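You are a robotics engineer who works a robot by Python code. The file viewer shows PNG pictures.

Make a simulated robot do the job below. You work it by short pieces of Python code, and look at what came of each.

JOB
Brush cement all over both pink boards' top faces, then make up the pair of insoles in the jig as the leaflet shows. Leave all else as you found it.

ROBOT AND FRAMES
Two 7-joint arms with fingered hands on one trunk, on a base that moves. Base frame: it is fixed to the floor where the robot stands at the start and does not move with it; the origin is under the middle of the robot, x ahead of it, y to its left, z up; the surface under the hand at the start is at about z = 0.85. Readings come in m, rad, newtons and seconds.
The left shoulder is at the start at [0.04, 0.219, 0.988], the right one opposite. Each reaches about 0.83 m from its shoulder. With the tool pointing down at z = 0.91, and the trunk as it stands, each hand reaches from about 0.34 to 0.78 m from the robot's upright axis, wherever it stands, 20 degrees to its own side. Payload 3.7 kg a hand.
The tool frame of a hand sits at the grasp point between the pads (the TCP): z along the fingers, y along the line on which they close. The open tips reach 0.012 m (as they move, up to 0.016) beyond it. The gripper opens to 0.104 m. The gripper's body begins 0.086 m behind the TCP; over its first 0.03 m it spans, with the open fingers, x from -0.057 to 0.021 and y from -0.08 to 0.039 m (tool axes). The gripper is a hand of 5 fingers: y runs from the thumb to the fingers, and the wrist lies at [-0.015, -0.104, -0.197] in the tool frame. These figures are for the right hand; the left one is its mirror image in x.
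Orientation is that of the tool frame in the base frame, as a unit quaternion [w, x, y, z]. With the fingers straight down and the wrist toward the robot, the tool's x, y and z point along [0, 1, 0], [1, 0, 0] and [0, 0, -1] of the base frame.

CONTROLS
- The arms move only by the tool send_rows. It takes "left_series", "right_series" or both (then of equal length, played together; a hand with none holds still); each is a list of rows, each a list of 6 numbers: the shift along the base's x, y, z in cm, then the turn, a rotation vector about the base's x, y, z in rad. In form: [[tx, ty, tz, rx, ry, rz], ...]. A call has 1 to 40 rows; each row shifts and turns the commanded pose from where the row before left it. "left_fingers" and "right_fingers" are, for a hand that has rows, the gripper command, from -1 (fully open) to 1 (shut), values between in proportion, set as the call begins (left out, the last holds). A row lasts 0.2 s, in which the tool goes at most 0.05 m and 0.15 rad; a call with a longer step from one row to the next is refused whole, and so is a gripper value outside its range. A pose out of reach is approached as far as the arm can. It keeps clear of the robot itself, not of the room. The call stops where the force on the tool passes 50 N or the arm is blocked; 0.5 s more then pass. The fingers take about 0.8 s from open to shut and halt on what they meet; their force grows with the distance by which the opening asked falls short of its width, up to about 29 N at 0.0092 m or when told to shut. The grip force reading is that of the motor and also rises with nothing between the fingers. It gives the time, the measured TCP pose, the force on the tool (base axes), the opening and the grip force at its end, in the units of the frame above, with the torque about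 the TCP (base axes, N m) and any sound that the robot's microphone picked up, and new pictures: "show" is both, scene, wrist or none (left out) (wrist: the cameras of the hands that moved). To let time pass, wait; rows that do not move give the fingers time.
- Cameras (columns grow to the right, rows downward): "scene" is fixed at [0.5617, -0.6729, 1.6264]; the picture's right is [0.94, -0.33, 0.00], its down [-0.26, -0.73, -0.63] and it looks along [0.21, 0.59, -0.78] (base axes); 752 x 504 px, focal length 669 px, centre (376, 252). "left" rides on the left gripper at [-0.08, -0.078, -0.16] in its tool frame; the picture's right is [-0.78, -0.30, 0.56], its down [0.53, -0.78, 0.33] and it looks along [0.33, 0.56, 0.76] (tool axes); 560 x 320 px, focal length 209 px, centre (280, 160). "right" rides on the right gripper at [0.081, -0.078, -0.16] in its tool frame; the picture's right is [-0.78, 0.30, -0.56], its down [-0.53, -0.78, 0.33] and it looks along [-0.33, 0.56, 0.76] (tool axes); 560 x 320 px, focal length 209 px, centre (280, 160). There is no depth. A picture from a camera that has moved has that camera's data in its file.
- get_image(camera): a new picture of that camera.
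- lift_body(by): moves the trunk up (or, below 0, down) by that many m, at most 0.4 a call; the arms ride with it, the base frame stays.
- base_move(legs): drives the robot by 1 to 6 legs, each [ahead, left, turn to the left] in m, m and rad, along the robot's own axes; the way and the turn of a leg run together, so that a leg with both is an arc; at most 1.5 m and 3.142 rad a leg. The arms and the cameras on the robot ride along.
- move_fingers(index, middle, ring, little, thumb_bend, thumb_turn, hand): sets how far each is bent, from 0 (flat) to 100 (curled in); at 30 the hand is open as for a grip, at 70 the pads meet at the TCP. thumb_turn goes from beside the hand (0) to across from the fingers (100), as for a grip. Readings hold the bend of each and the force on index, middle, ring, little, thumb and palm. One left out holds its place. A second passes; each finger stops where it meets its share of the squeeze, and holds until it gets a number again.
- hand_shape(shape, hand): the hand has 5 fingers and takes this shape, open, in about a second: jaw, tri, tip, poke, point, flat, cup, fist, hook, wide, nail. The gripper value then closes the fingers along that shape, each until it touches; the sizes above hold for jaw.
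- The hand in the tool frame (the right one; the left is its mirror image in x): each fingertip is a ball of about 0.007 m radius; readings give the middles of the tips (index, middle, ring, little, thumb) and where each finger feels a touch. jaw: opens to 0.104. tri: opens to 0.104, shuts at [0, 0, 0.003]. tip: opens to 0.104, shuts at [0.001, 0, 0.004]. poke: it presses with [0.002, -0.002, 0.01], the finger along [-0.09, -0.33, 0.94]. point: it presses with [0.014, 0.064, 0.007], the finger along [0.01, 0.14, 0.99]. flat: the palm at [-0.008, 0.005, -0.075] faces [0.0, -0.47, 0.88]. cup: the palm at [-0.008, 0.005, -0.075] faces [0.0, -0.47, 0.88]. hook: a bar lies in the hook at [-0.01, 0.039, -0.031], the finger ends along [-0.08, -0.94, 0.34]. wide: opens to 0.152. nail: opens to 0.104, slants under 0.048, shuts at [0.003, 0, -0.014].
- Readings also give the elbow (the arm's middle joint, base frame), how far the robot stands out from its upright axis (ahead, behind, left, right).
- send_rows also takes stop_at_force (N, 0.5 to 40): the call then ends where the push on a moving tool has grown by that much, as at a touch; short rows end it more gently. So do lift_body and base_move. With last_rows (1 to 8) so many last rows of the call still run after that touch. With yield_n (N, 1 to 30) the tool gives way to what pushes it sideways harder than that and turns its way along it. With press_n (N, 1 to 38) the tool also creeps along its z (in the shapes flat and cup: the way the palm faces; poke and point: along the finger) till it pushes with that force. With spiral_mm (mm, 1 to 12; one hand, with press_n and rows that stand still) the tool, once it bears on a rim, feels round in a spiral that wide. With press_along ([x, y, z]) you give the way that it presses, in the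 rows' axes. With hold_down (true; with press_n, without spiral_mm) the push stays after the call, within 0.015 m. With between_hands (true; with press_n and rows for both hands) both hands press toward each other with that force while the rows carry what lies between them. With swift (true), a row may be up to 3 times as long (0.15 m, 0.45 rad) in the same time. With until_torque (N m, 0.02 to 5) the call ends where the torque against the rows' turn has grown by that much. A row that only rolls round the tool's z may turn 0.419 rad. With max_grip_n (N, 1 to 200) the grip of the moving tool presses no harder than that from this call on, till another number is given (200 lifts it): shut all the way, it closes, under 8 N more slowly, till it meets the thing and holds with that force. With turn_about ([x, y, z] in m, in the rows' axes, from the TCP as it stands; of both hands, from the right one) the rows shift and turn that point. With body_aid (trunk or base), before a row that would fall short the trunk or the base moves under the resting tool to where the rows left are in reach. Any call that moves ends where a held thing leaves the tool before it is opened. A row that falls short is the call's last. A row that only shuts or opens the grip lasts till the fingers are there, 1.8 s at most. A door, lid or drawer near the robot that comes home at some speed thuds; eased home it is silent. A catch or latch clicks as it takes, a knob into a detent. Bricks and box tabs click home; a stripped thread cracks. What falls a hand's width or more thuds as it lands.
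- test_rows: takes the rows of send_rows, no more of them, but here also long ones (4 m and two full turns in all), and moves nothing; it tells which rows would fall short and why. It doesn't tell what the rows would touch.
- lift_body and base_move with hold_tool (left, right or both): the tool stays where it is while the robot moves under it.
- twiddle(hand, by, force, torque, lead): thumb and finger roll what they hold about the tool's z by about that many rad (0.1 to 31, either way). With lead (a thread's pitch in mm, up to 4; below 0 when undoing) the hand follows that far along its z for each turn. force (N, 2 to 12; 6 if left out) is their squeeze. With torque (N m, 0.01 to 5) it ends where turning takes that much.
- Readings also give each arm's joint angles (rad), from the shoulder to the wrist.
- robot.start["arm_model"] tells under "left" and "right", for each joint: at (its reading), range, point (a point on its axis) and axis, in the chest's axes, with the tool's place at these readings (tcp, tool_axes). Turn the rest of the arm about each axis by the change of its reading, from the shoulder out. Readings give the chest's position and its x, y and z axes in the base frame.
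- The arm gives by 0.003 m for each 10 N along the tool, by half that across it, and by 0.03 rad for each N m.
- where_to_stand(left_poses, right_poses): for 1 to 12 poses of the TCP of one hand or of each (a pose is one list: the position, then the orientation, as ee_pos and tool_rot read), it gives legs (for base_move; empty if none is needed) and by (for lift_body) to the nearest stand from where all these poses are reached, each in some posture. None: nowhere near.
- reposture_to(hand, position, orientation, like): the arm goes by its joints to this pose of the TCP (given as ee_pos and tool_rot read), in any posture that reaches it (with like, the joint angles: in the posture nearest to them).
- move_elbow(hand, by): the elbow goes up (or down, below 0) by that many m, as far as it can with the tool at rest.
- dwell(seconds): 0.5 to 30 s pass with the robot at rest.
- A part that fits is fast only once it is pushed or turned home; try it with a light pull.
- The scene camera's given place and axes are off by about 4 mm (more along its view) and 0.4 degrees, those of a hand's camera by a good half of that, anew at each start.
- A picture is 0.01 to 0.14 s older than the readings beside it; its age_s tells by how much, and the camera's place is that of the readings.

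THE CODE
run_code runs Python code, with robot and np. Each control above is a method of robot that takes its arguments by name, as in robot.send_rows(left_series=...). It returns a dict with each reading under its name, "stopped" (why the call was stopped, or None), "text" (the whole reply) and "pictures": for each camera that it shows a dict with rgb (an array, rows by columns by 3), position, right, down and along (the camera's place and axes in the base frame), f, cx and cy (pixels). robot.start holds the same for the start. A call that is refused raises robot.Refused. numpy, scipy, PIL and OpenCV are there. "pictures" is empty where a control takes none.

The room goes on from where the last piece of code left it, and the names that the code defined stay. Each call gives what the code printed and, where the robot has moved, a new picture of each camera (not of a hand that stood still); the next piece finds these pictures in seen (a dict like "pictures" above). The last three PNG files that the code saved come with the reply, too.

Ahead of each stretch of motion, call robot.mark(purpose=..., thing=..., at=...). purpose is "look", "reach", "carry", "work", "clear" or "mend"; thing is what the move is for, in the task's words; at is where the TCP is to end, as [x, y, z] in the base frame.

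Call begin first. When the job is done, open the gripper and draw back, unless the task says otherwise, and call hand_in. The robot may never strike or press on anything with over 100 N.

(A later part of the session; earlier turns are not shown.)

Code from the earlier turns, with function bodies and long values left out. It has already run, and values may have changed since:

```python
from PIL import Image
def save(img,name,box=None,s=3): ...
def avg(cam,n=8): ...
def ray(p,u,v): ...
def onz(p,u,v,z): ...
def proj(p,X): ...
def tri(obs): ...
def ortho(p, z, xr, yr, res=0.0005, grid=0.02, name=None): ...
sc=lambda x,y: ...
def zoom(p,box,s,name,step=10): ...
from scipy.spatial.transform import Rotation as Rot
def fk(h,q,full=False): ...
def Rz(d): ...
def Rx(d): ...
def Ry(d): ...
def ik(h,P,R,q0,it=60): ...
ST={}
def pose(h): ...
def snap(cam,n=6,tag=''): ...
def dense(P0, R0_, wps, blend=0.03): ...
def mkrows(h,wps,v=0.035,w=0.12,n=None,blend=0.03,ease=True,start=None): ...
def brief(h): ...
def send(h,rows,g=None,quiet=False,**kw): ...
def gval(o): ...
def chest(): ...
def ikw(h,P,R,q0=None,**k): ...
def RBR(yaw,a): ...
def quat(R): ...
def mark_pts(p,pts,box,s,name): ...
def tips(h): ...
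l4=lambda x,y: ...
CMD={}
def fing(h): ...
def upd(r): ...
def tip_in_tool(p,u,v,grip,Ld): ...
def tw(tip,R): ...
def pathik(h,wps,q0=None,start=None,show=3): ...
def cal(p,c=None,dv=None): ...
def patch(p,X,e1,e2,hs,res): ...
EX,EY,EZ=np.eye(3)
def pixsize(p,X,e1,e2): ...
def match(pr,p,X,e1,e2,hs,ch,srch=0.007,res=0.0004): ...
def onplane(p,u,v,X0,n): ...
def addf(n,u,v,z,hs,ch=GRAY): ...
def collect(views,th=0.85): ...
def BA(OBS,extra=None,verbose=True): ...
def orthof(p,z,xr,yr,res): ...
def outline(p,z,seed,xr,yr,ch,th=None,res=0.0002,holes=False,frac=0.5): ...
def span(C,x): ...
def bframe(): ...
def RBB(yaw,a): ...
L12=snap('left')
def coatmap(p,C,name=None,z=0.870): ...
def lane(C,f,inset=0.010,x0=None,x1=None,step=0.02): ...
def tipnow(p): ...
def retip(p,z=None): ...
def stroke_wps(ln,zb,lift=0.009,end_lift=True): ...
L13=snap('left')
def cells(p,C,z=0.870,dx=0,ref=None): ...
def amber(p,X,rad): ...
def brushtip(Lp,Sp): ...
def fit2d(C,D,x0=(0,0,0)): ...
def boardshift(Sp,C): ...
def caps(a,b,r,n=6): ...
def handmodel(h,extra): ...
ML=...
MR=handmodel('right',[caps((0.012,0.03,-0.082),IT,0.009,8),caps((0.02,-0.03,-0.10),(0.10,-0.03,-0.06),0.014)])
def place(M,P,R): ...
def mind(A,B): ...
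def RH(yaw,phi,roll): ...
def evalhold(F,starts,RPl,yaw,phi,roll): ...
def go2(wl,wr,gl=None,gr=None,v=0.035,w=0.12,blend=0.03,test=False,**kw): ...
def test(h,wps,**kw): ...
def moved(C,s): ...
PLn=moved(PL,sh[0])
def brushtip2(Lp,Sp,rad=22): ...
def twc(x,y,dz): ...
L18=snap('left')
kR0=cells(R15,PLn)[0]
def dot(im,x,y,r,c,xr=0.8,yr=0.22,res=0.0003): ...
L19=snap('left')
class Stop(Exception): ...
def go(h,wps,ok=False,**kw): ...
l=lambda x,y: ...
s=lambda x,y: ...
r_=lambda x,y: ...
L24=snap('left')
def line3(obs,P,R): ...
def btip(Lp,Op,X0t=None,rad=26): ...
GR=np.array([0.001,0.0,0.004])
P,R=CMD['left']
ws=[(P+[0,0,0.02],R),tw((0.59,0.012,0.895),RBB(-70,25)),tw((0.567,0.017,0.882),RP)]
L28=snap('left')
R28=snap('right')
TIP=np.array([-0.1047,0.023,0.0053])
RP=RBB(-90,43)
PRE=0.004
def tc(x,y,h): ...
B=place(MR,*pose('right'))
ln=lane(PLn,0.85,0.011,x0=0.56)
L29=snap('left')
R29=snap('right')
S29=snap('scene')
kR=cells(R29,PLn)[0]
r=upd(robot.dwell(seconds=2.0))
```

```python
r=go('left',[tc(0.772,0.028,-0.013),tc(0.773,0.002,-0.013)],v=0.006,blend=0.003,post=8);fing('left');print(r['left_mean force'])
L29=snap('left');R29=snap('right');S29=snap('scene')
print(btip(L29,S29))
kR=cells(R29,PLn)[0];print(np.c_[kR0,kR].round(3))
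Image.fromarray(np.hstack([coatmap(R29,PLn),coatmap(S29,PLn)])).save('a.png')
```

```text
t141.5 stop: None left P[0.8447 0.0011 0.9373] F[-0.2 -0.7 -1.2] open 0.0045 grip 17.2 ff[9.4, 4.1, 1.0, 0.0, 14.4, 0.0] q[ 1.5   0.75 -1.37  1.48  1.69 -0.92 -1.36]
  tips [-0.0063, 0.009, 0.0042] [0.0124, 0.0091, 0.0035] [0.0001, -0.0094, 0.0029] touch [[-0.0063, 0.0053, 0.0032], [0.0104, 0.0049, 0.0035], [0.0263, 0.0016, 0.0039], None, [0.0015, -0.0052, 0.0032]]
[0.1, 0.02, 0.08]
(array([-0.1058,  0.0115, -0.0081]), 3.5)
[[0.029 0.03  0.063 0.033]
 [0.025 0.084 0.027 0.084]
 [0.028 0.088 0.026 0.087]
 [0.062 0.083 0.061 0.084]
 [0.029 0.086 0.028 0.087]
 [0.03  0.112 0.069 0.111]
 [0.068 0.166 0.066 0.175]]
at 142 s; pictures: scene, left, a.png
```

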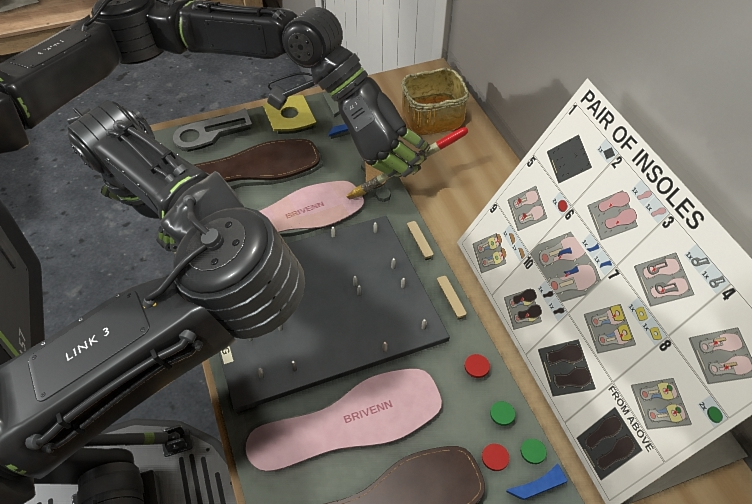

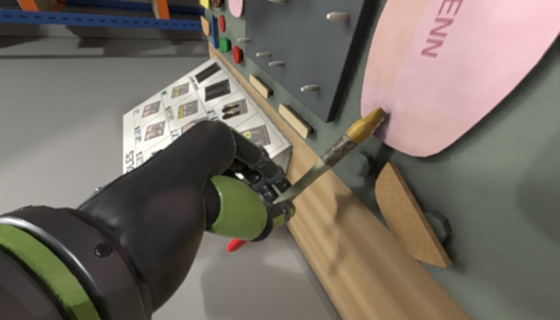

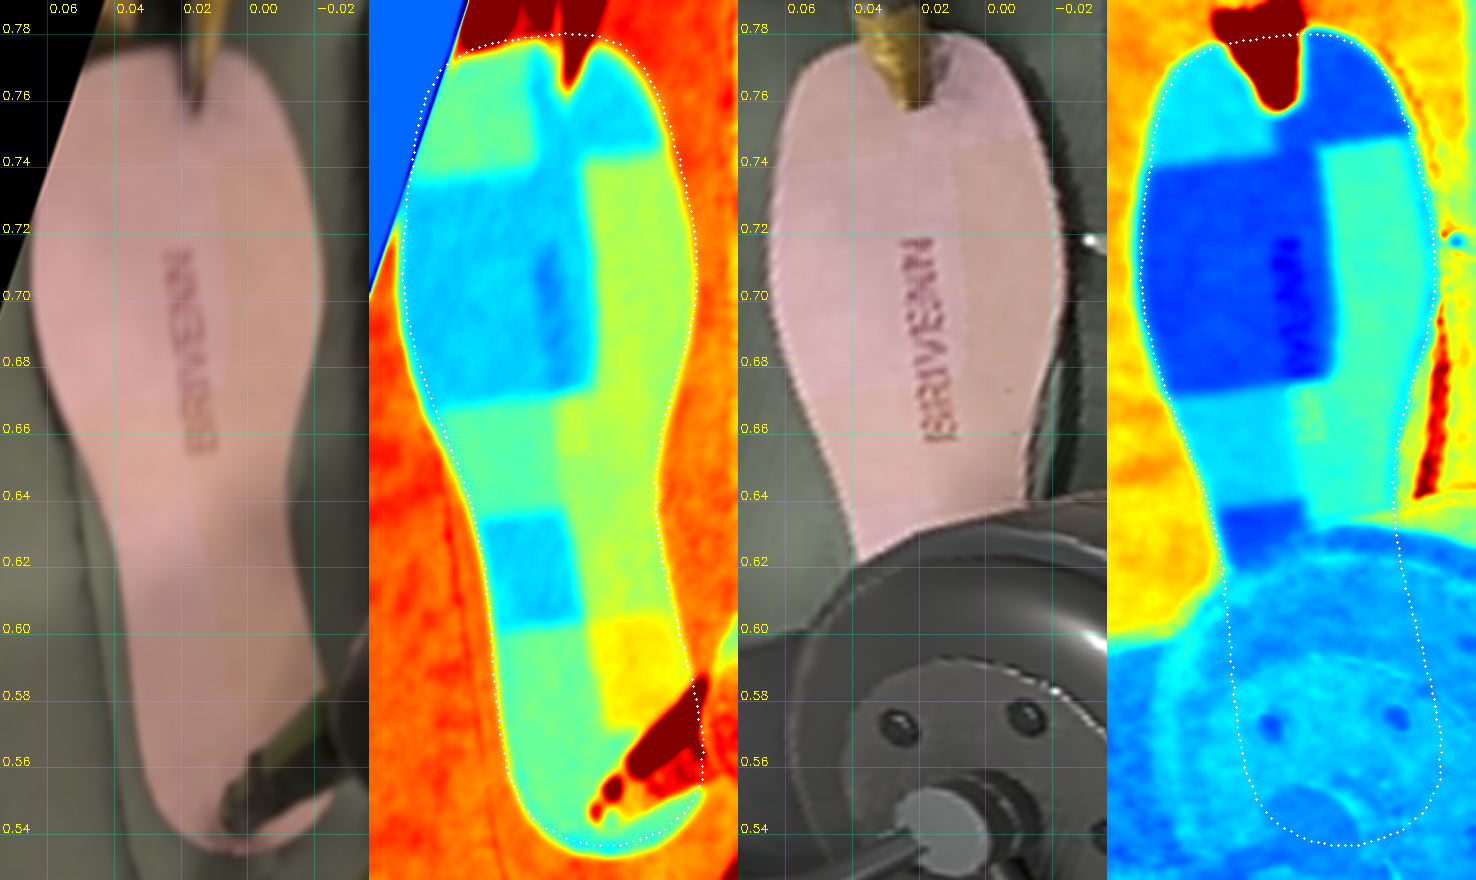

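```python
TIP=np.array([-0.1047,0.012,0.0053])
r=go('left',[tc(0.74,0.024,-0.013),tc(0.69,0.024,-0.013)],v=0.005,blend=0.003,stop_at_force=3);fing('left')
L29=snap('left');R29=snap('right');S29=snap('scene')
print(btip(L29,S29),btip(L29,R29))
kR=cells(R29,PLn)[0];print(np.c_[kR0,kR].round(3))
Image.fromarray(np.hstack([coatmap(R29,PLn),coatmap(S29,PLn)])).save('a.png')
```

```text
t145.8 stop: None left P[0.7604 0.0131 0.9348] F[-0.4 -0.6 -0.3] open 0.0045 grip 17.3 ff[9.1, 4.1, 1.0, 0.0, 14.3, 0.1] q[ 1.5   0.97 -1.39  1.87  1.59 -0.88 -1.14]
  tips [-0.0074, 0.0087, 0.0041] [0.0114, 0.0082, 0.0032] [0.0001, -0.0094, 0.0029] touch [[-0.0071, 0.0045, 0.0044], [0.0109, 0.0045, 0.0044], [0.0239, 0.0017, 0.0061], None, [0.0003, -0.005, 0.0028]]
(array([-0.1065,  0.0086, -0.014 ]), 3.4) (array([-0.1062,  0.0067, -0.0226]), 3.2)
[[0.029 0.03  0.094 0.094]
 [0.025 0.084 0.032 0.092]
 [0.028 0.088 0.026 0.094]
 [0.062 0.083 0.061 0.084]
 [0.029 0.086 0.028 0.089]
 [0.03  0.112 0.069 0.111]
 [0.068 0.166 0.066 0.187]]
at 146 s; pictures: scene, left, a.png
```

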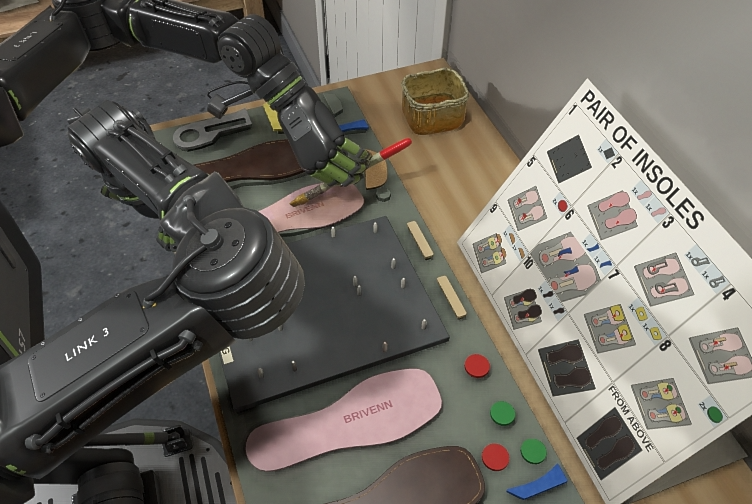

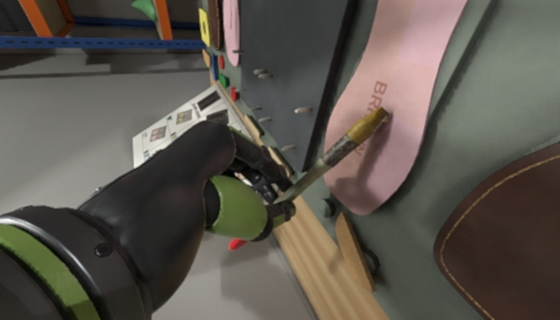

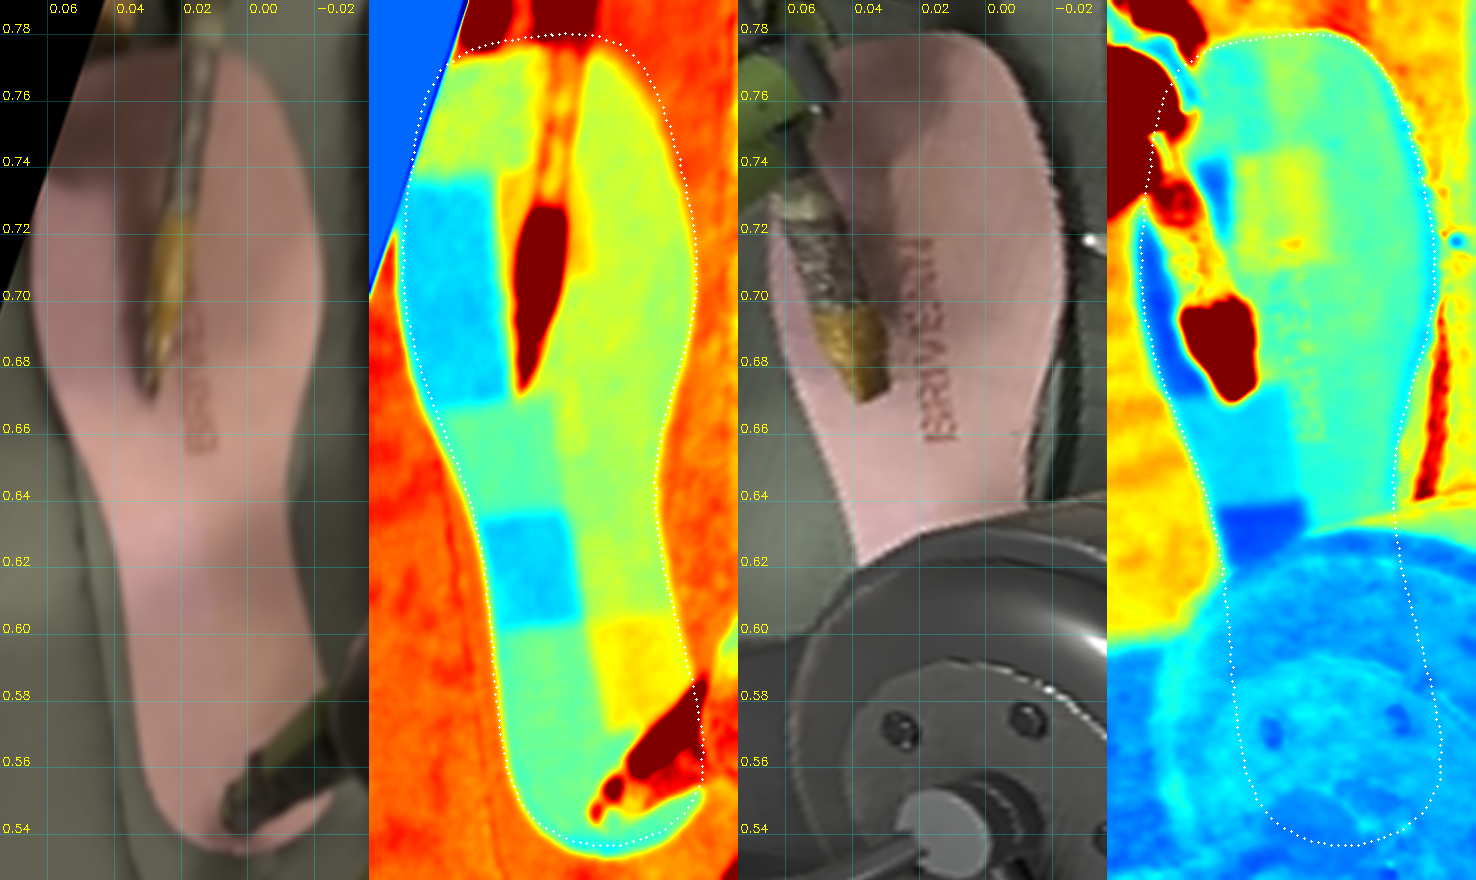

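```python
P,R=CMD['left']; TC=R.T@(np.array([0.671,0.032,0.870])-P);print(TC)
def tc(x,y,h=0): return (np.array([x,y,0.870+h])-RP@TC,RP)
def cells3(p,C,z=0.870):
    p=cal(p); x0,x1=C[:,0].min(),C[:,0].max(); out=np.full((7,3),np.nan)
    for i in range(7):
        x=x0+(x1-x0)*(i+(0.72 if i==0 else 0.5))/7; a,b=span(C,x)
        for j,f in enumerate((0.84,0.5,0.16) if i in(4,5) else (0.76,None,0.24)):
            if f is None: continue
            c=patch(p,np.array([x,a+f*(b-a),z]),EX,EY,(0.006,0.005),0.001)
            if c is not None:
                c=c.reshape(-1,3); k=(c[:,1]-c[:,2])/c[:,0]; out[6-i,j]=np.median(k)
    return out
ln=lane(PLn,0.8,0.011,x0=0.552,x1=0.66)[::-1]
r=go('left',[tc(x,y) for x,y in ln],v=0.008,blend=0.003);fing('left')
Ra=snap('right',4);La=snap('left',3);print(btip(La,Ra));print((cells3(Ra,PLn)-0.028).round(3))
ln=lane(PLn,0.95,0.011,x0=0.552,x1=0.768)[::-1]
go('left',[tc(0.57,0.018,0.024),tc(0.76,0.036,0.024),tc(*ln[0],0.012)],v=0.04,blend=0.01)
r=go('left',[tc(ln[0][0]-0.004,ln[0][1])]+[tc(x,y) for x,y in ln[1:]],v=0.008,blend=0.003);fing('left');print(brief('right'))
L29=snap('left');R29=snap('right');S29=snap('scene');print(btip(L29,R29))
print((cells3(R29,PLn)-0.028).round(3))
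Image.fromarray(np.hstack([coatmap(R29,PLn),coatmap(L29,PLn)])).save('a.png')
```

```text
[-0.1116  0.0053 -0.0121]
t149.5 stop: None left P[ 0.6422 -0.006   0.9359] F[1.1 0.4 0.3] open 0.0045 grip 16.8 ff[8.3, 4.0, 1.9, 0.1, 14.5, 0.1] q[ 1.53  1.14 -1.41  2.34  1.39 -0.89 -0.75]
  tips [-0.0074, 0.0087, 0.0041] [0.0118, 0.0099, 0.0033] [0.0001, -0.0094, 0.0029] touch [[-0.0083, 0.0051, 0.0047], [0.0107, 0.0042, 0.0038], [0.024, 0.0023, 0.0059], None, [0.0001, -0.0053, 0.0031]]
(array([-0.1091,  0.008 , -0.0177]), 1.6)
[[ 0.035    nan  0.283]
 [-0.002  0.095  0.073]
 [ 0.002  0.068  0.058]
 [ 0.044    nan  0.081]
 [ 0.013    nan  0.093]
 [ 0.041    nan  0.095]
 [ 0.04     nan  0.308]]
t151.5 stop: None left P[0.8597 0.0206 0.9476] F[ 0.5 -0.9 -0.4] open 0.0045 grip 17.1 ff[9.5, 3.9, 1.3, 0.0, 14.3, 0.0] q[ 1.51  0.75 -1.35  1.4   1.75 -0.95 -1.44]
t157.8 stop: None left P[0.643  0.0001 0.9349] F[ 1.3 -0.3  0.6] open 0.0040 grip 16.7 ff[9.1, 3.5, 2.4, 0.0, 14.5, 0.0] q[ 1.5   1.17 -1.39  2.34  1.38 -0.88 -0.77]
  tips [-0.0043, 0.0108, 0.0041] [0.0122, 0.0082, 0.0035] [-0.0004, -0.0105, 0.0029] touch [[-0.0057, 0.0052, 0.0039], [0.0103, 0.0031, 0.0033], [0.0227, 0.0012, 0.0059], None, [0.0002, -0.0055, 0.0024]]
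right P[ 0.4674 -0.0391  0.9008] F[-0.1 -0.3  4. ] open 0.1436 grip 2.6 ff[6.1, 0.1, 0.0, 0.0, 0.0, 0.1] q[ 1.87 -0.11 -1.62  1.91  1.66 -1.48  1.61]
(array([-0.1068,  0.0143, -0.0192]), 0.2)
[[ 0.039    nan  0.513]
 [-0.001  0.083  0.13 ]
 [ 0.     0.069  0.13 ]
 [ 0.044    nan  0.089]
 [ 0.01     nan  0.133]
 [ 0.041    nan  0.093]
 [ 0.04     nan  0.287]]
at 158 s; pictures: scene, left, a.png
```

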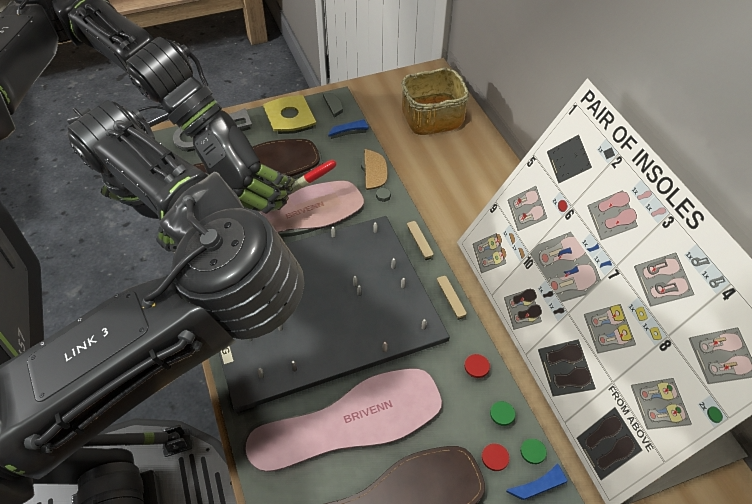

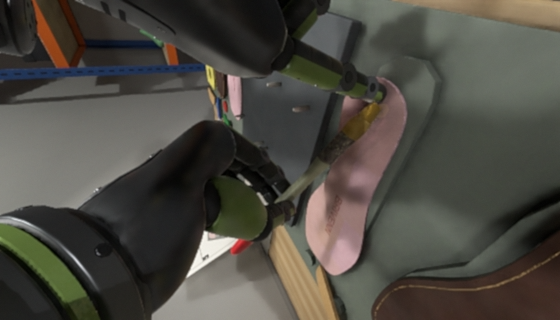

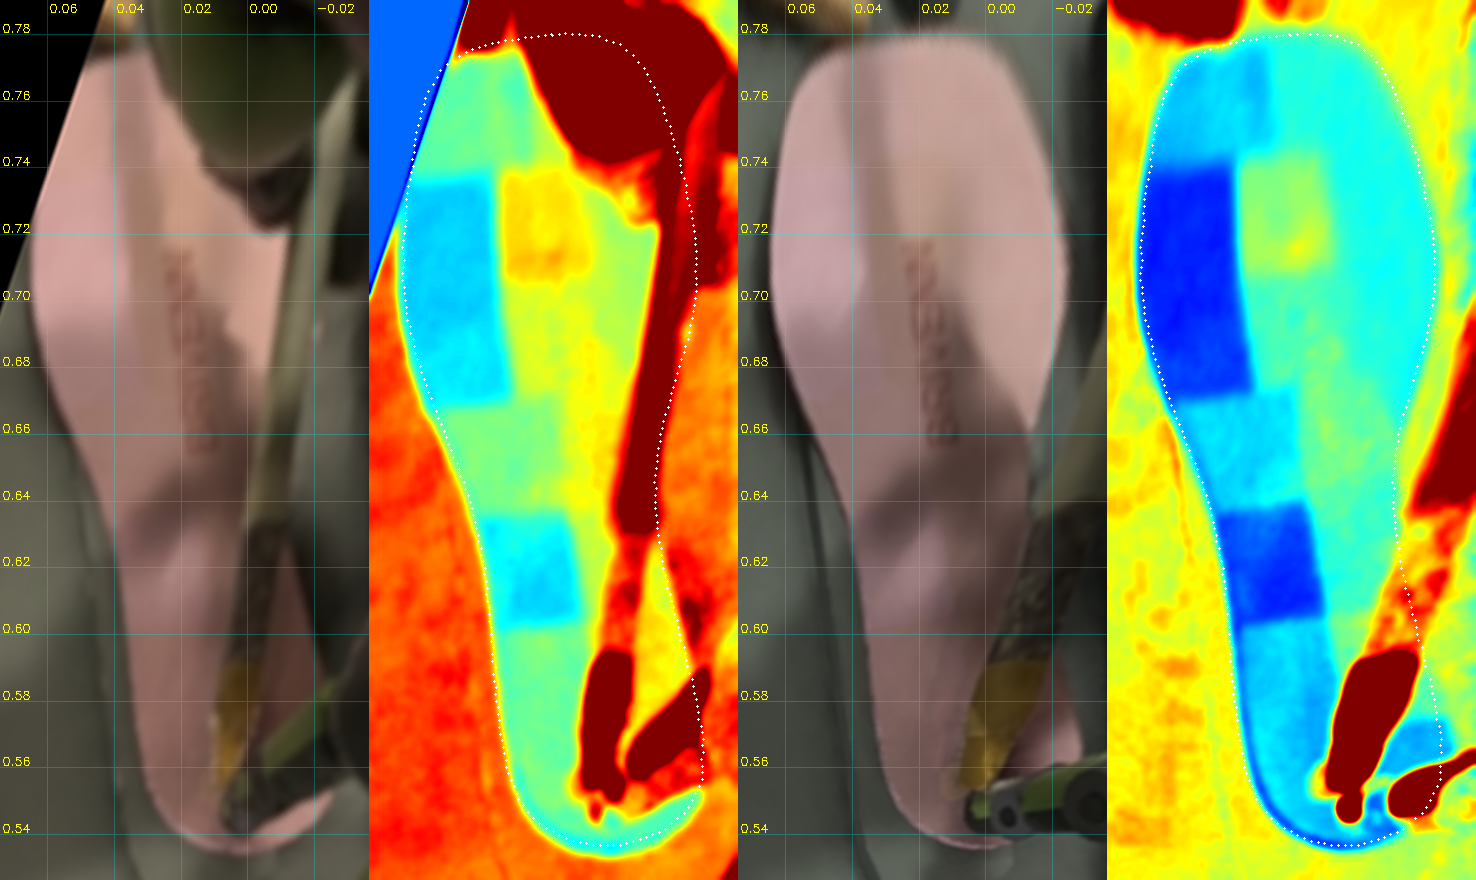

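```python
r=upd(robot.dwell(seconds=1.5));print(r['left_mean force'])
Image.fromarray(np.hstack([zoom(p,(320,80,420,170),5,None) for p in (L28,La,L29)])).save('a.png')
Image.fromarray(np.hstack([zoom(p,(290,60,390,140),5,None) for p in (R28,Ra,R29)])).save('b.png')
```

```text
[1.36, 0.11, 0.22]
at 159 s; pictures: scene, a.png, b.png
```

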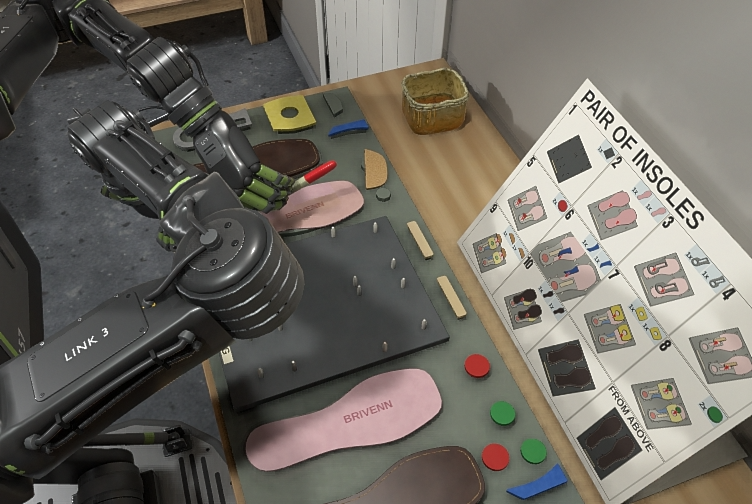

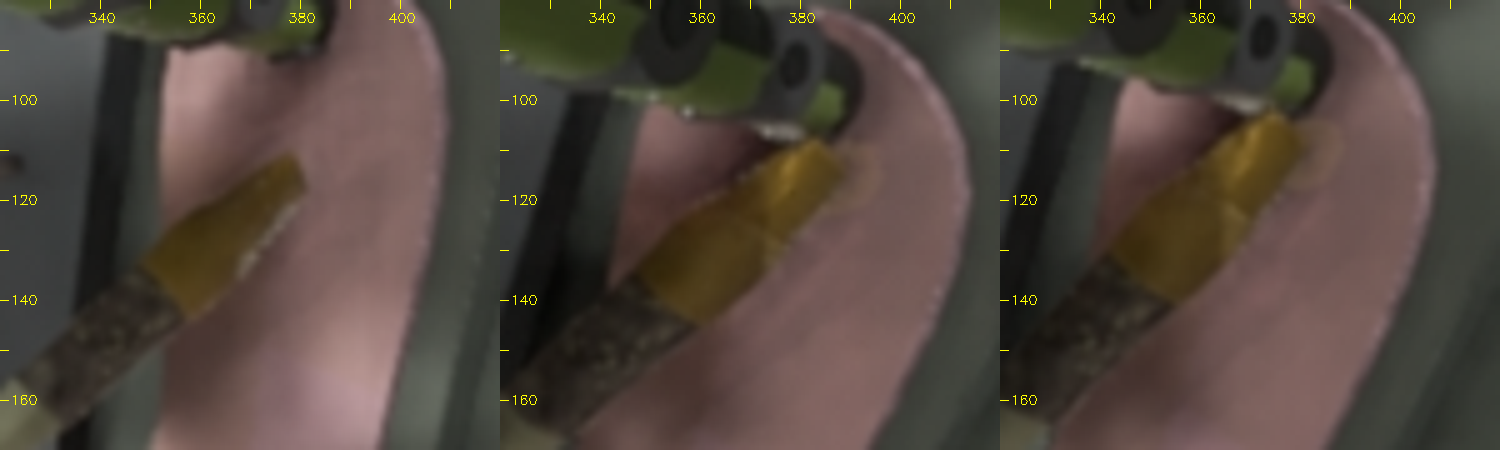

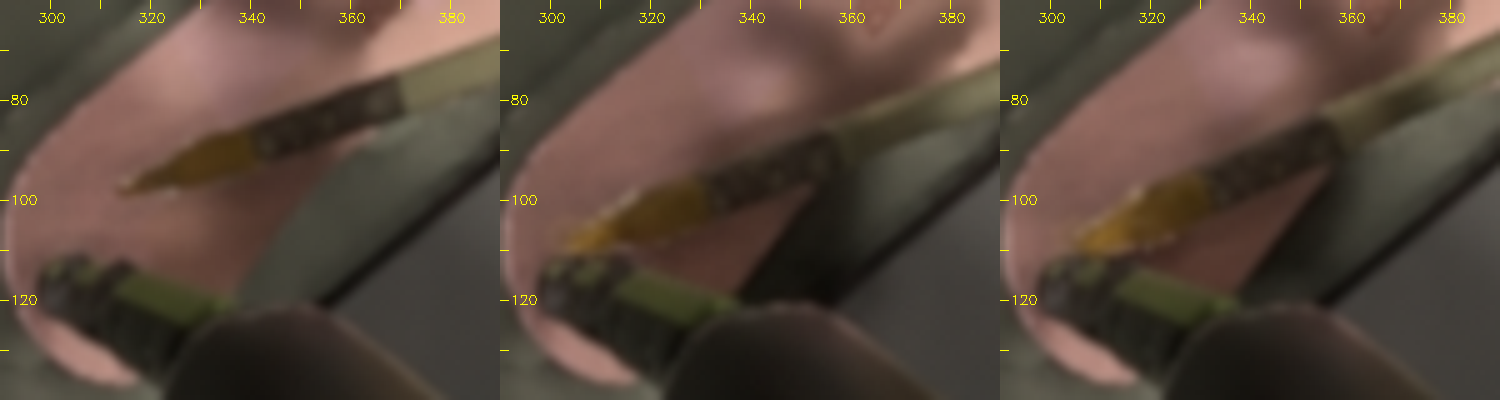

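```python
go('left',[tc(0.575,0.02,0.02),tc(0.74,0.04,0.024),tc(0.772,0.04,0.016)],v=0.04,blend=0.01);fing('left')
r=upd(robot.dwell(seconds=1.0));print(r['left_mean force'])
L30=snap('left');R30=snap('right');S30=snap('scene');print(btip(L30,S30))
P,R=pose('left');print(P+R@btip(L30,S30)[0])
print(np.c_[cells3(R30,PLn)-0.028,cells3(S30,PLn)+0.009].round(3))
Image.fromarray(np.hstack([coatmap(R30,PLn),coatmap(S30,PLn)])).save('a.png')
zoom(L30,(320,80,420,170),8,'b.png');
```

```text
t161.2 stop: None left P[0.8612 0.0217 0.9487] F[-0.3  0.5  0.2] open 0.0040 grip 16.7 ff[9.3, 4.1, 1.0, 0.1, 14.4, 0.0] q[ 1.53  0.74 -1.36  1.38  1.76 -0.96 -1.45]
  tips [-0.0043, 0.0108, 0.0041] [0.0113, 0.0086, 0.004] [-0.0004, -0.0105, 0.0029] touch [[-0.0053, 0.0048, 0.0047], [0.0103, 0.0035, 0.0043], [0.0218, 0.0019, 0.0061], None, [0.0012, -0.0044, 0.0041]]
[0.0, 0.09, -0.12]
(array([-0.1026,  0.0152, -0.0086]), 4.7)
[0.7784 0.0282 0.8851]
[[ 0.037    nan  0.058  0.041    nan  0.061]
 [-0.001  0.083  0.059 -0.002  0.092  0.063]
 [-0.002  0.063  0.058 -0.002  0.069  0.065]
 [ 0.034    nan  0.056  0.038    nan  0.06 ]
 [ 0.001    nan  0.061  0.008    nan  0.023]
 [ 0.041    nan  0.083  0.036    nan  0.032]
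 [ 0.037    nan  0.242  0.032    nan  0.03 ]]
at 162 s; pictures: scene, left, a.png, b.png
```

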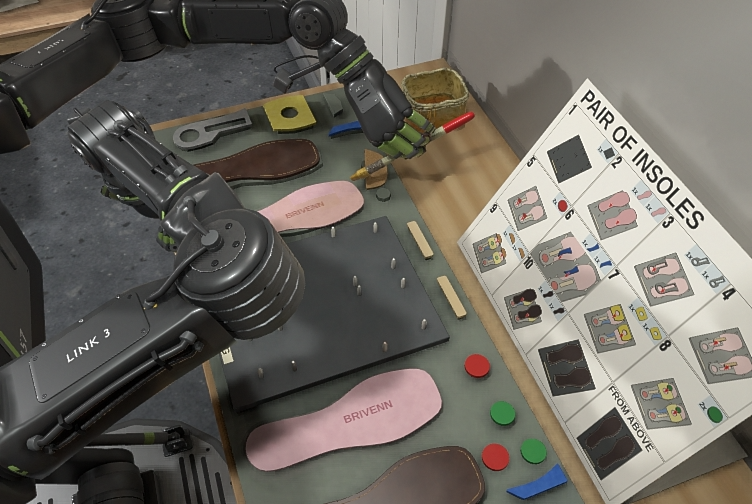

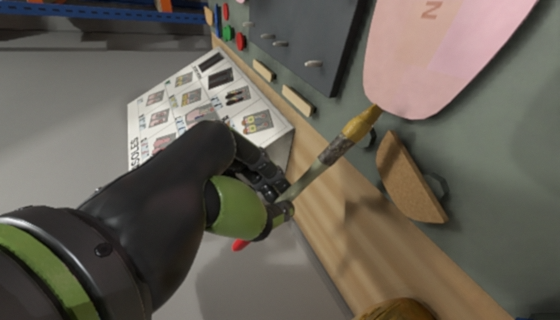

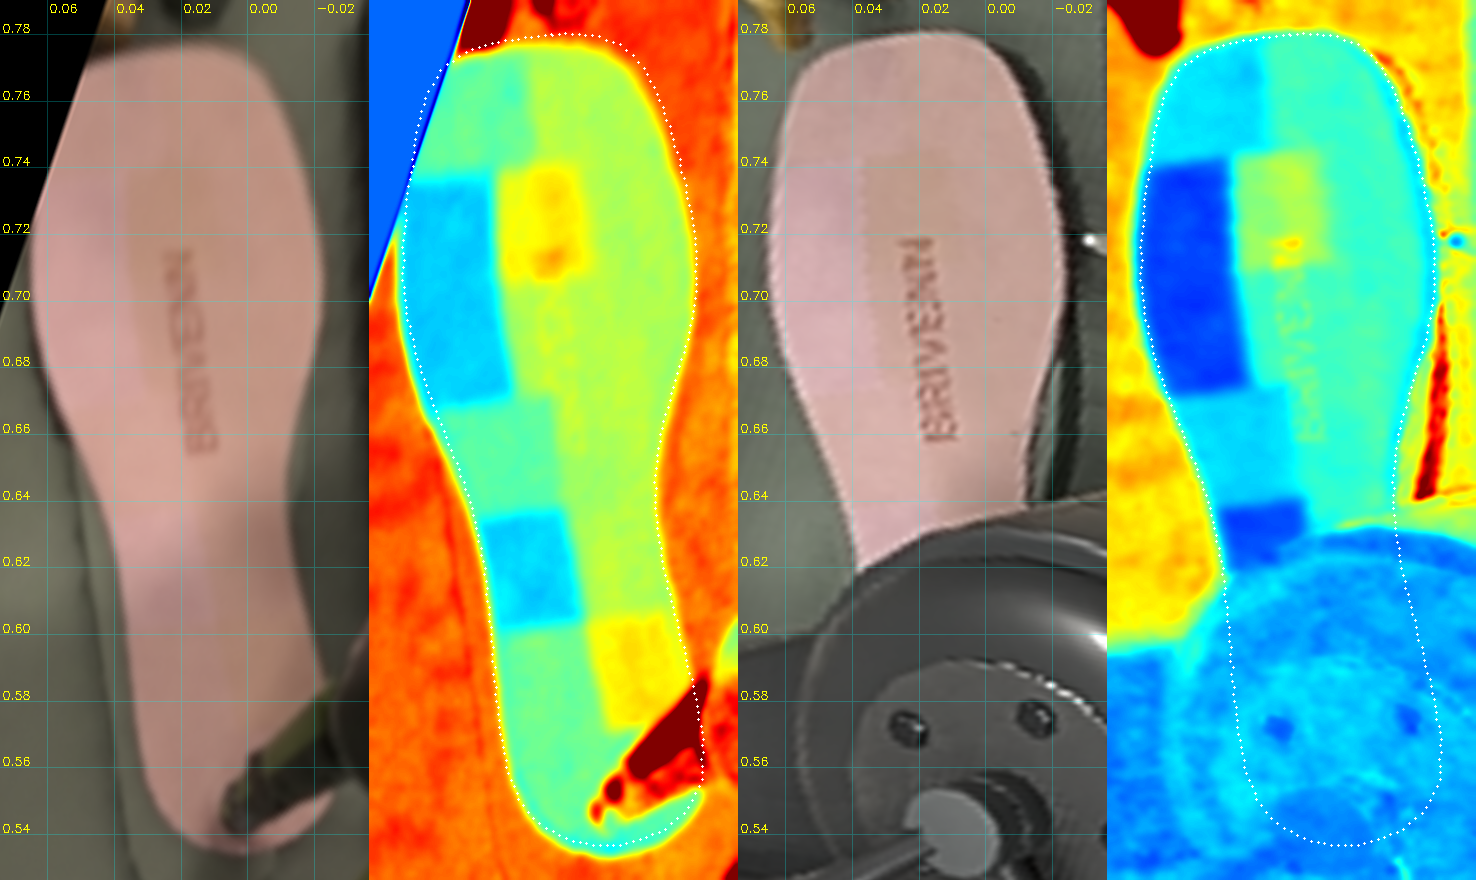

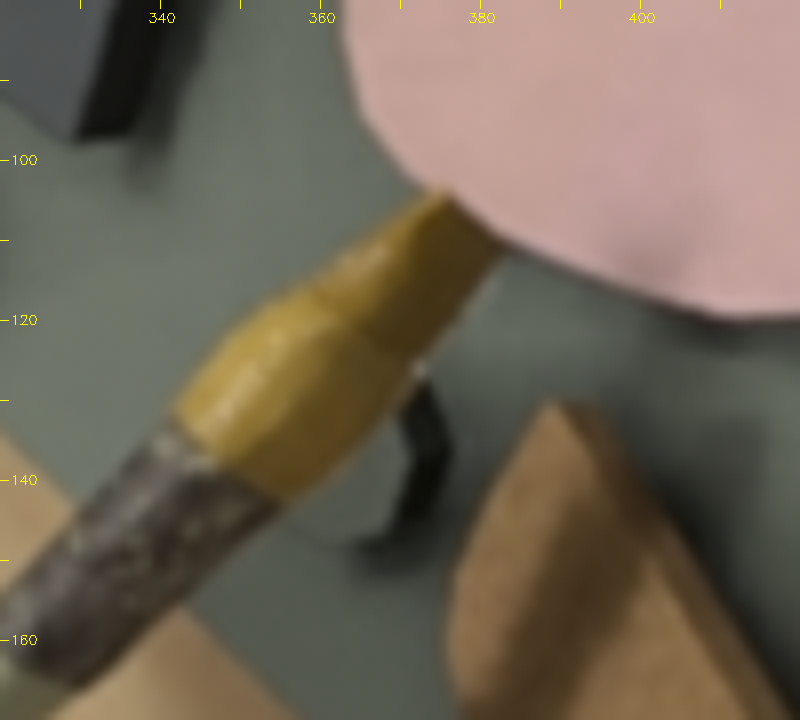

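```python
def RY_(psi,beta,dip=0):
    s=Rz(psi)@np.array([0,-1,0.]);up=EZ;b=np.radians(beta)
    x=s*np.sin(b)+up*np.cos(b);y=s*np.cos(b)-up*np.sin(b);R=np.stack([x,y,np.cross(x,y)],1)
    return Rot.from_rotvec(-s*np.radians(dip)*-1).as_matrix()@R
T=np.array([-0.105,0.012,-0.012])
qc=np.array(ST['left_joint angles'])
print(RY_(-90,40,15)[:,2])
for psi in(-50,-70,-90):
  for beta in(25,45):
    R=RY_(psi,beta,0)
    for flip in(0,1):
        o=''
        for tip in[(0.55,0.0),(0.77,0.03),(0.53,-0.33),(0.76,-0.35)]:
            best=None
            for q5 in(0.5,1.5,2.5):
              for q7 in(-2.8,-1.8):
                q0=np.array([1.3,0.8,-1.2,1.8,q5,-0.8,q7])
                if flip: q0[4]-=np.pi;q0[5]*=-1;q0[6]+=np.pi
                q,e,mg,el=ikw('left',np.array([*tip,0.87])-R@T,R,q0,it=40)
                if (q[5]>0)==bool(flip) and (best is None or (e<1e-3,mg)>(best[1]<1e-3,best[2])): best=(q,e,mg)
            o+=' | none' if best is None else ' | e%.3f mg%.2f %s'%(best[1],best[2],np.round(best[0][4:],1))
        print(psi,beta,flip,o)
```

```text
[ 0.     -0.9659  0.2588]
-50 25 0  | e0.110 mg0.00 [ 2.7 -0.6 -3. ] | e0.000 mg0.11 [ 2.  -1.4 -2.9] | e0.000 mg0.27 [ 0.5 -0.8 -1.2] | e0.000 mg0.52 [ 1.8 -0.5 -2.5]
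-50 25 1  | e0.000 mg0.05 [-0.4  0.6 -0.2] | e0.000 mg0.92 [-0.6  1.  -0.1] | e0.000 mg0.27 [-2.5  1.   1.5] | e0.000 mg0.55 [-1.1  0.3  0.5]
-50 45 0  | e0.092 mg0.00 [ 2.  -0.4 -3. ] | e0.000 mg0.00 [ 1.8 -1.2 -3. ] | e0.000 mg0.28 [ 0.4 -1.  -1.1] | e0.000 mg0.47 [ 1.3 -0.4 -2.1]
-50 45 1  | e0.091 mg0.00 [-1.1  0.4  0.1] | e0.000 mg0.67 [-0.9  0.8 -0.1] | e0.000 mg0.18 [-2.7  1.1  1.7] | e0.000 mg0.47 [-1.8  0.4  1.1]
-70 25 0  | e0.000 mg0.22 [ 2.2 -1.6 -2.8] | e0.020 mg0.00 [ 1.9 -1.9 -3. ] | e0.000 mg0.40 [ 1.5 -0.3 -2. ] | e0.000 mg0.03 [ 1.8 -1.2 -3. ]
-70 25 1  | e0.000 mg0.28 [-0.4  1.  -0.3] | e0.000 mg0.50 [-0.5  1.5 -0.3] | e0.000 mg0.40 [-1.7  0.3  1.1] | e0.000 mg0.46 [-0.8  0.9 -0. ]
-70 45 0  | e0.163 mg0.00 [ 2.5 -0.8 -3. ] | e0.066 mg0.00 [ 1.7 -1.9 -3. ] | e0.000 mg0.30 [ 0.9 -0.6 -1.7] | e0.000 mg0.04 [ 1.7 -1.  -3. ]
-70 45 1  | e0.000 mg0.07 [-0.6  0.8 -0.4] | e0.000 mg0.75 [-0.7  1.3 -0.5] | e0.000 mg0.30 [-2.2  0.9  1.1] | e0.000 mg0.51 [-1.1  0.7  0.1]
-90 25 0  | e0.000 mg0.11 [ 2.4 -1.8 -2.9] | e0.150 mg0.00 [ 2.1 -2.  -3. ] | e0.000 mg0.30 [ 1.9 -1.1 -2.7] | e0.113 mg0.00 [ 1.8 -1.7 -3. ]
-90 25 1  | e0.000 mg0.52 [-0.4  1.4 -0.3] | e0.000 mg0.02 [-0.4  2.  -0.6] | e0.000 mg0.64 [-0.9  0.8  0.2] | e0.000 mg0.19 [-0.6  1.5 -0.4]
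-90 45 0  | e0.018 mg0.00 [ 2.2 -1.9 -3. ] | e0.166 mg0.00 [ 1.9 -2.  -3. ] | e0.000 mg0.30 [ 1.7 -0.9 -2.7] | e0.108 mg0.00 [ 1.6 -1.5 -3. ]
-90 45 1  | e0.000 mg0.30 [-0.6  1.3 -0.6] | e0.000 mg0.31 [-0.6  1.7 -0.7] | e0.000 mg0.44 [-1.2  0.6  0.3] | e0.000 mg0.43 [-0.8  1.2 -0.4]
at 162 s; pictures: none, as the robot has not moved
```

```python
mark_pts(cal(S30),[],(340,155,380,190),24,'a.png')
P,R=pose('left')
def brush_axis(Lp,Op,a,b):
    X,res=tri([(cal(Lp),*a),(cal(Op),*b)]); return Lp['R'].T@(X-Lp['tcp']),res
im=cal(L30)['rgb']
print(amber(cal(L30),P+R@np.array([-0.092,0.012,-0.012]),36),amber(cal(S30),P+R@np.array([-0.092,0.012,-0.012]),13))
```

```text
(array([361.4986, 124.274 ]), np.int32(739)) (array([363.1615, 175.5154]), np.int32(195))
at 162 s; pictures: a.png
```

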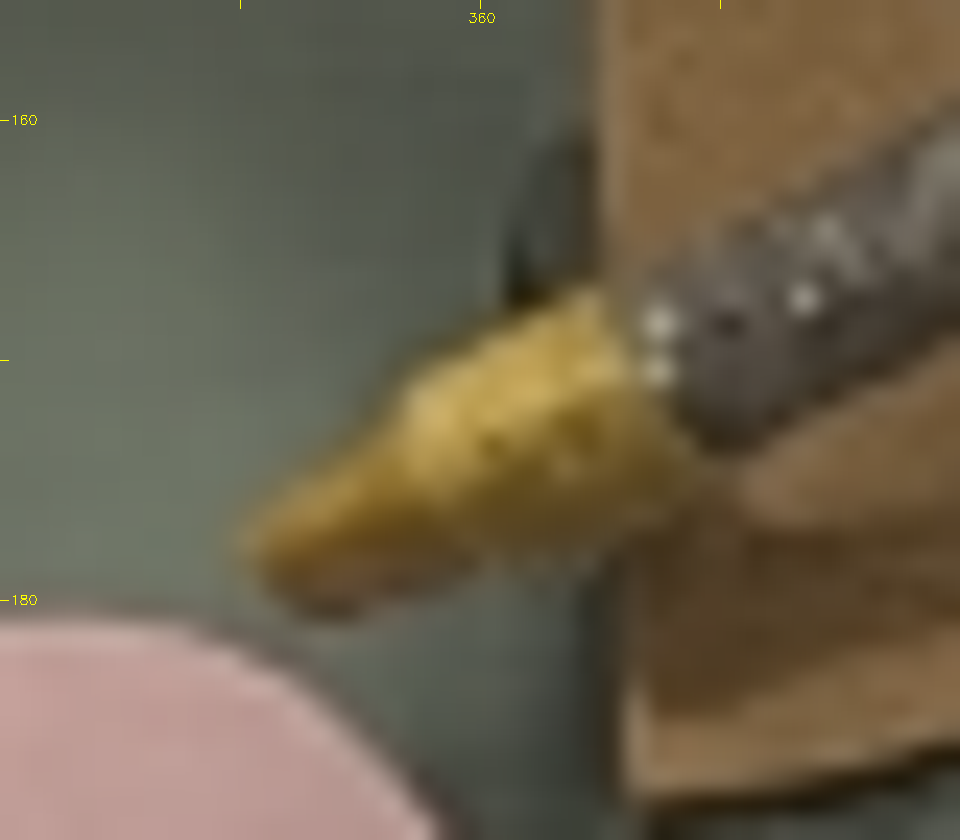

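```python
c1=brush_axis(L30,S30,(375.7,104),(350.2,177.6));c2=brush_axis(L30,S30,(383,111.3),(353.7,180.7));print(c1,c2)
TC=c2[0].copy(); TIP=(c1[0]+c2[0])/2
RP=RBB(-93,50);print(np.degrees(np.arctan2(RP[1,1],RP[0,1])),(RP@(GR-TC)))
def tc(x,y,h=0): return (np.array([x,y,0.870+h])-RP@TC,RP)
go('left',[tc(0.77,0.04,0.012),tc(0.768,0.04,0.002)],v=0.012,w=0.08,g=1.0,max_grip_n=25);fing('left')
def push(pts,v=0.006,pre=3,N=1.0):
    st=CMD.get('left') or pose('left'); z=st[0][2]
    wps=[(np.array([*tc(x,y)[0][:2],z]),RP) for x,y in pts]
    r=go('left',wps,v=v,blend=0.003,pre=pre,press_n=N,press_along=[0,0,-1]);fing('left'); return r
r=push([(0.745,0.049),(0.71,0.053)])
L31=snap('left');R31=snap('right');S31=snap('scene');print(btip(L31,R31),btip(L31,S31))
print(np.c_[cells3(R31,PLn)-0.028,cells3(S31,PLn)+0.009].round(3))
Image.fromarray(np.hstack([coatmap(R31,PLn),coatmap(S31,PLn)])).save('a.png')
```

```text
(array([-0.1039,  0.0099, -0.0262]), [array([-0.8,  1.2]), array([-0.5,  0.3])]) (array([-0.1065,  0.009 , -0.0147]), [array([-0.7,  1. ]), array([-0.4,  0.3])])
-96.18023940769304 [ 0.0657 -0.0039  0.0875]
t163.9 stop: None left P[0.8303 0.0356 0.9603] F[-0.1 -0.9  0. ] open 0.0017 grip 24.9 ff[15.1, 6.1, 0.9, 0.0, 22.0, 0.1] q[ 1.35  1.01 -1.3   1.77  1.57 -0.52 -1.43]
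  tips [-0.0028, 0.01, 0.0045] [0.0109, 0.0075, 0.0034] [-0.0002, -0.009, 0.0028] touch [[-0.0041, 0.006, 0.0035], [0.0102, 0.0031, 0.0044], [0.0234, 0.0009, 0.0067], None, [0.0012, -0.0037, 0.0028]]
t166.3 stop: stopped in row 10 (left hand): the held thing left the tool; the commanded pose is now the measured one left P[0.8028 0.0437 0.9581] F[-0.3  0.4 -1. ] open 0.0003 grip 24.3 ff[0.0, 0.1, 0.0, 0.1, 0.0, 0.0] q[ 1.33  1.1  -1.29  1.88  1.54 -0.51 -1.38]
Traceback (most recent call last):
  File "code76", line 11, in <module>
    r=push([(0.745,0.049),(0.71,0.053)])
  File "code76", line 10, in push
    r=go('left',wps,v=v,blend=0.003,pre=pre,press_n=N,press_along=[0,0,-1]);fing('left'); return r
  File "code54", line 6, in go
    if r['stopped'] and not ok and 'stop_at_force' not in kw: raise Stop(r['stopped'])
                                                              ^^^^^^^^^^^^^^^^^^^^^^^^
Stop: stopped in row 10 (left hand): the held thing left the tool; the commanded pose is now the measured one
at 166 s; pictures: scene, left
```

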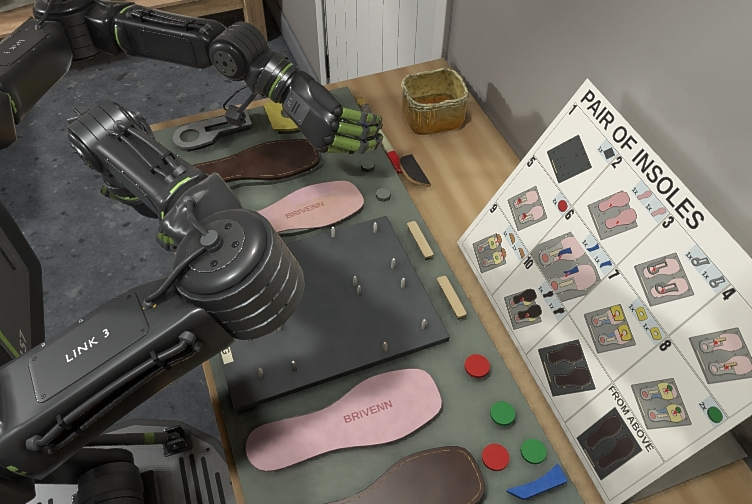

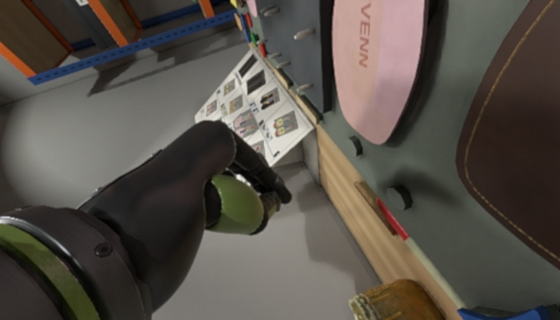

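```python
L31=snap('left');R31=snap('right');S31=snap('scene',12)
zoom(S31,(300,70,480,220),8,'a.png');zoom(L31,(300,120,560,320),5,'b.png')
print(brief('left'),ST['left_fingertips'],brief('right'))
print(np.c_[cells3(R31,PLn)-0.028,cells3(S31,PLn)+0.009].round(3))
ortho(cal(S31),0.856,(0.72,1.05),(-0.05,0.33),0.0004,0.02,'c.png');
```

```text
left P[0.8028 0.0437 0.9581] F[-0.3  0.4 -1. ] open 0.0003 grip 24.3 ff[0.0, 0.1, 0.0, 0.1, 0.0, 0.0] q[ 1.33  1.1  -1.29  1.88  1.54 -0.51 -1.38] [[-0.0028, 0.0004, 0.0004], [0.012, 0.0092, 0.0043], [0.0268, -0.001, -0.0024], [0.0423, 0.0068, -0.0116], [0.0062, 0.004, -0.0016]] right P[ 0.4675 -0.0388  0.9008] F[ 0.1 -0.2  4.3] open 0.1437 grip 2.2 ff[4.0, 0.0, 0.1, 0.1, 0.0, 0.1] q[ 1.87 -0.11 -1.62  1.91  1.66 -1.48  1.61]
[[ 0.044    nan  0.056  0.05     nan  0.062]
 [ 0.002  0.083  0.057  0.002  0.092  0.063]
 [-0.001  0.062  0.058  0.     0.069  0.065]
 [ 0.035    nan  0.056  0.037    nan  0.061]
 [ 0.002    nan  0.061  0.013    nan  0.026]
 [ 0.043    nan  0.082  0.035    nan  0.031]
 [ 0.038    nan  0.244  0.033    nan  0.032]]
at 166 s; pictures: a.png, b.png, c.png
```

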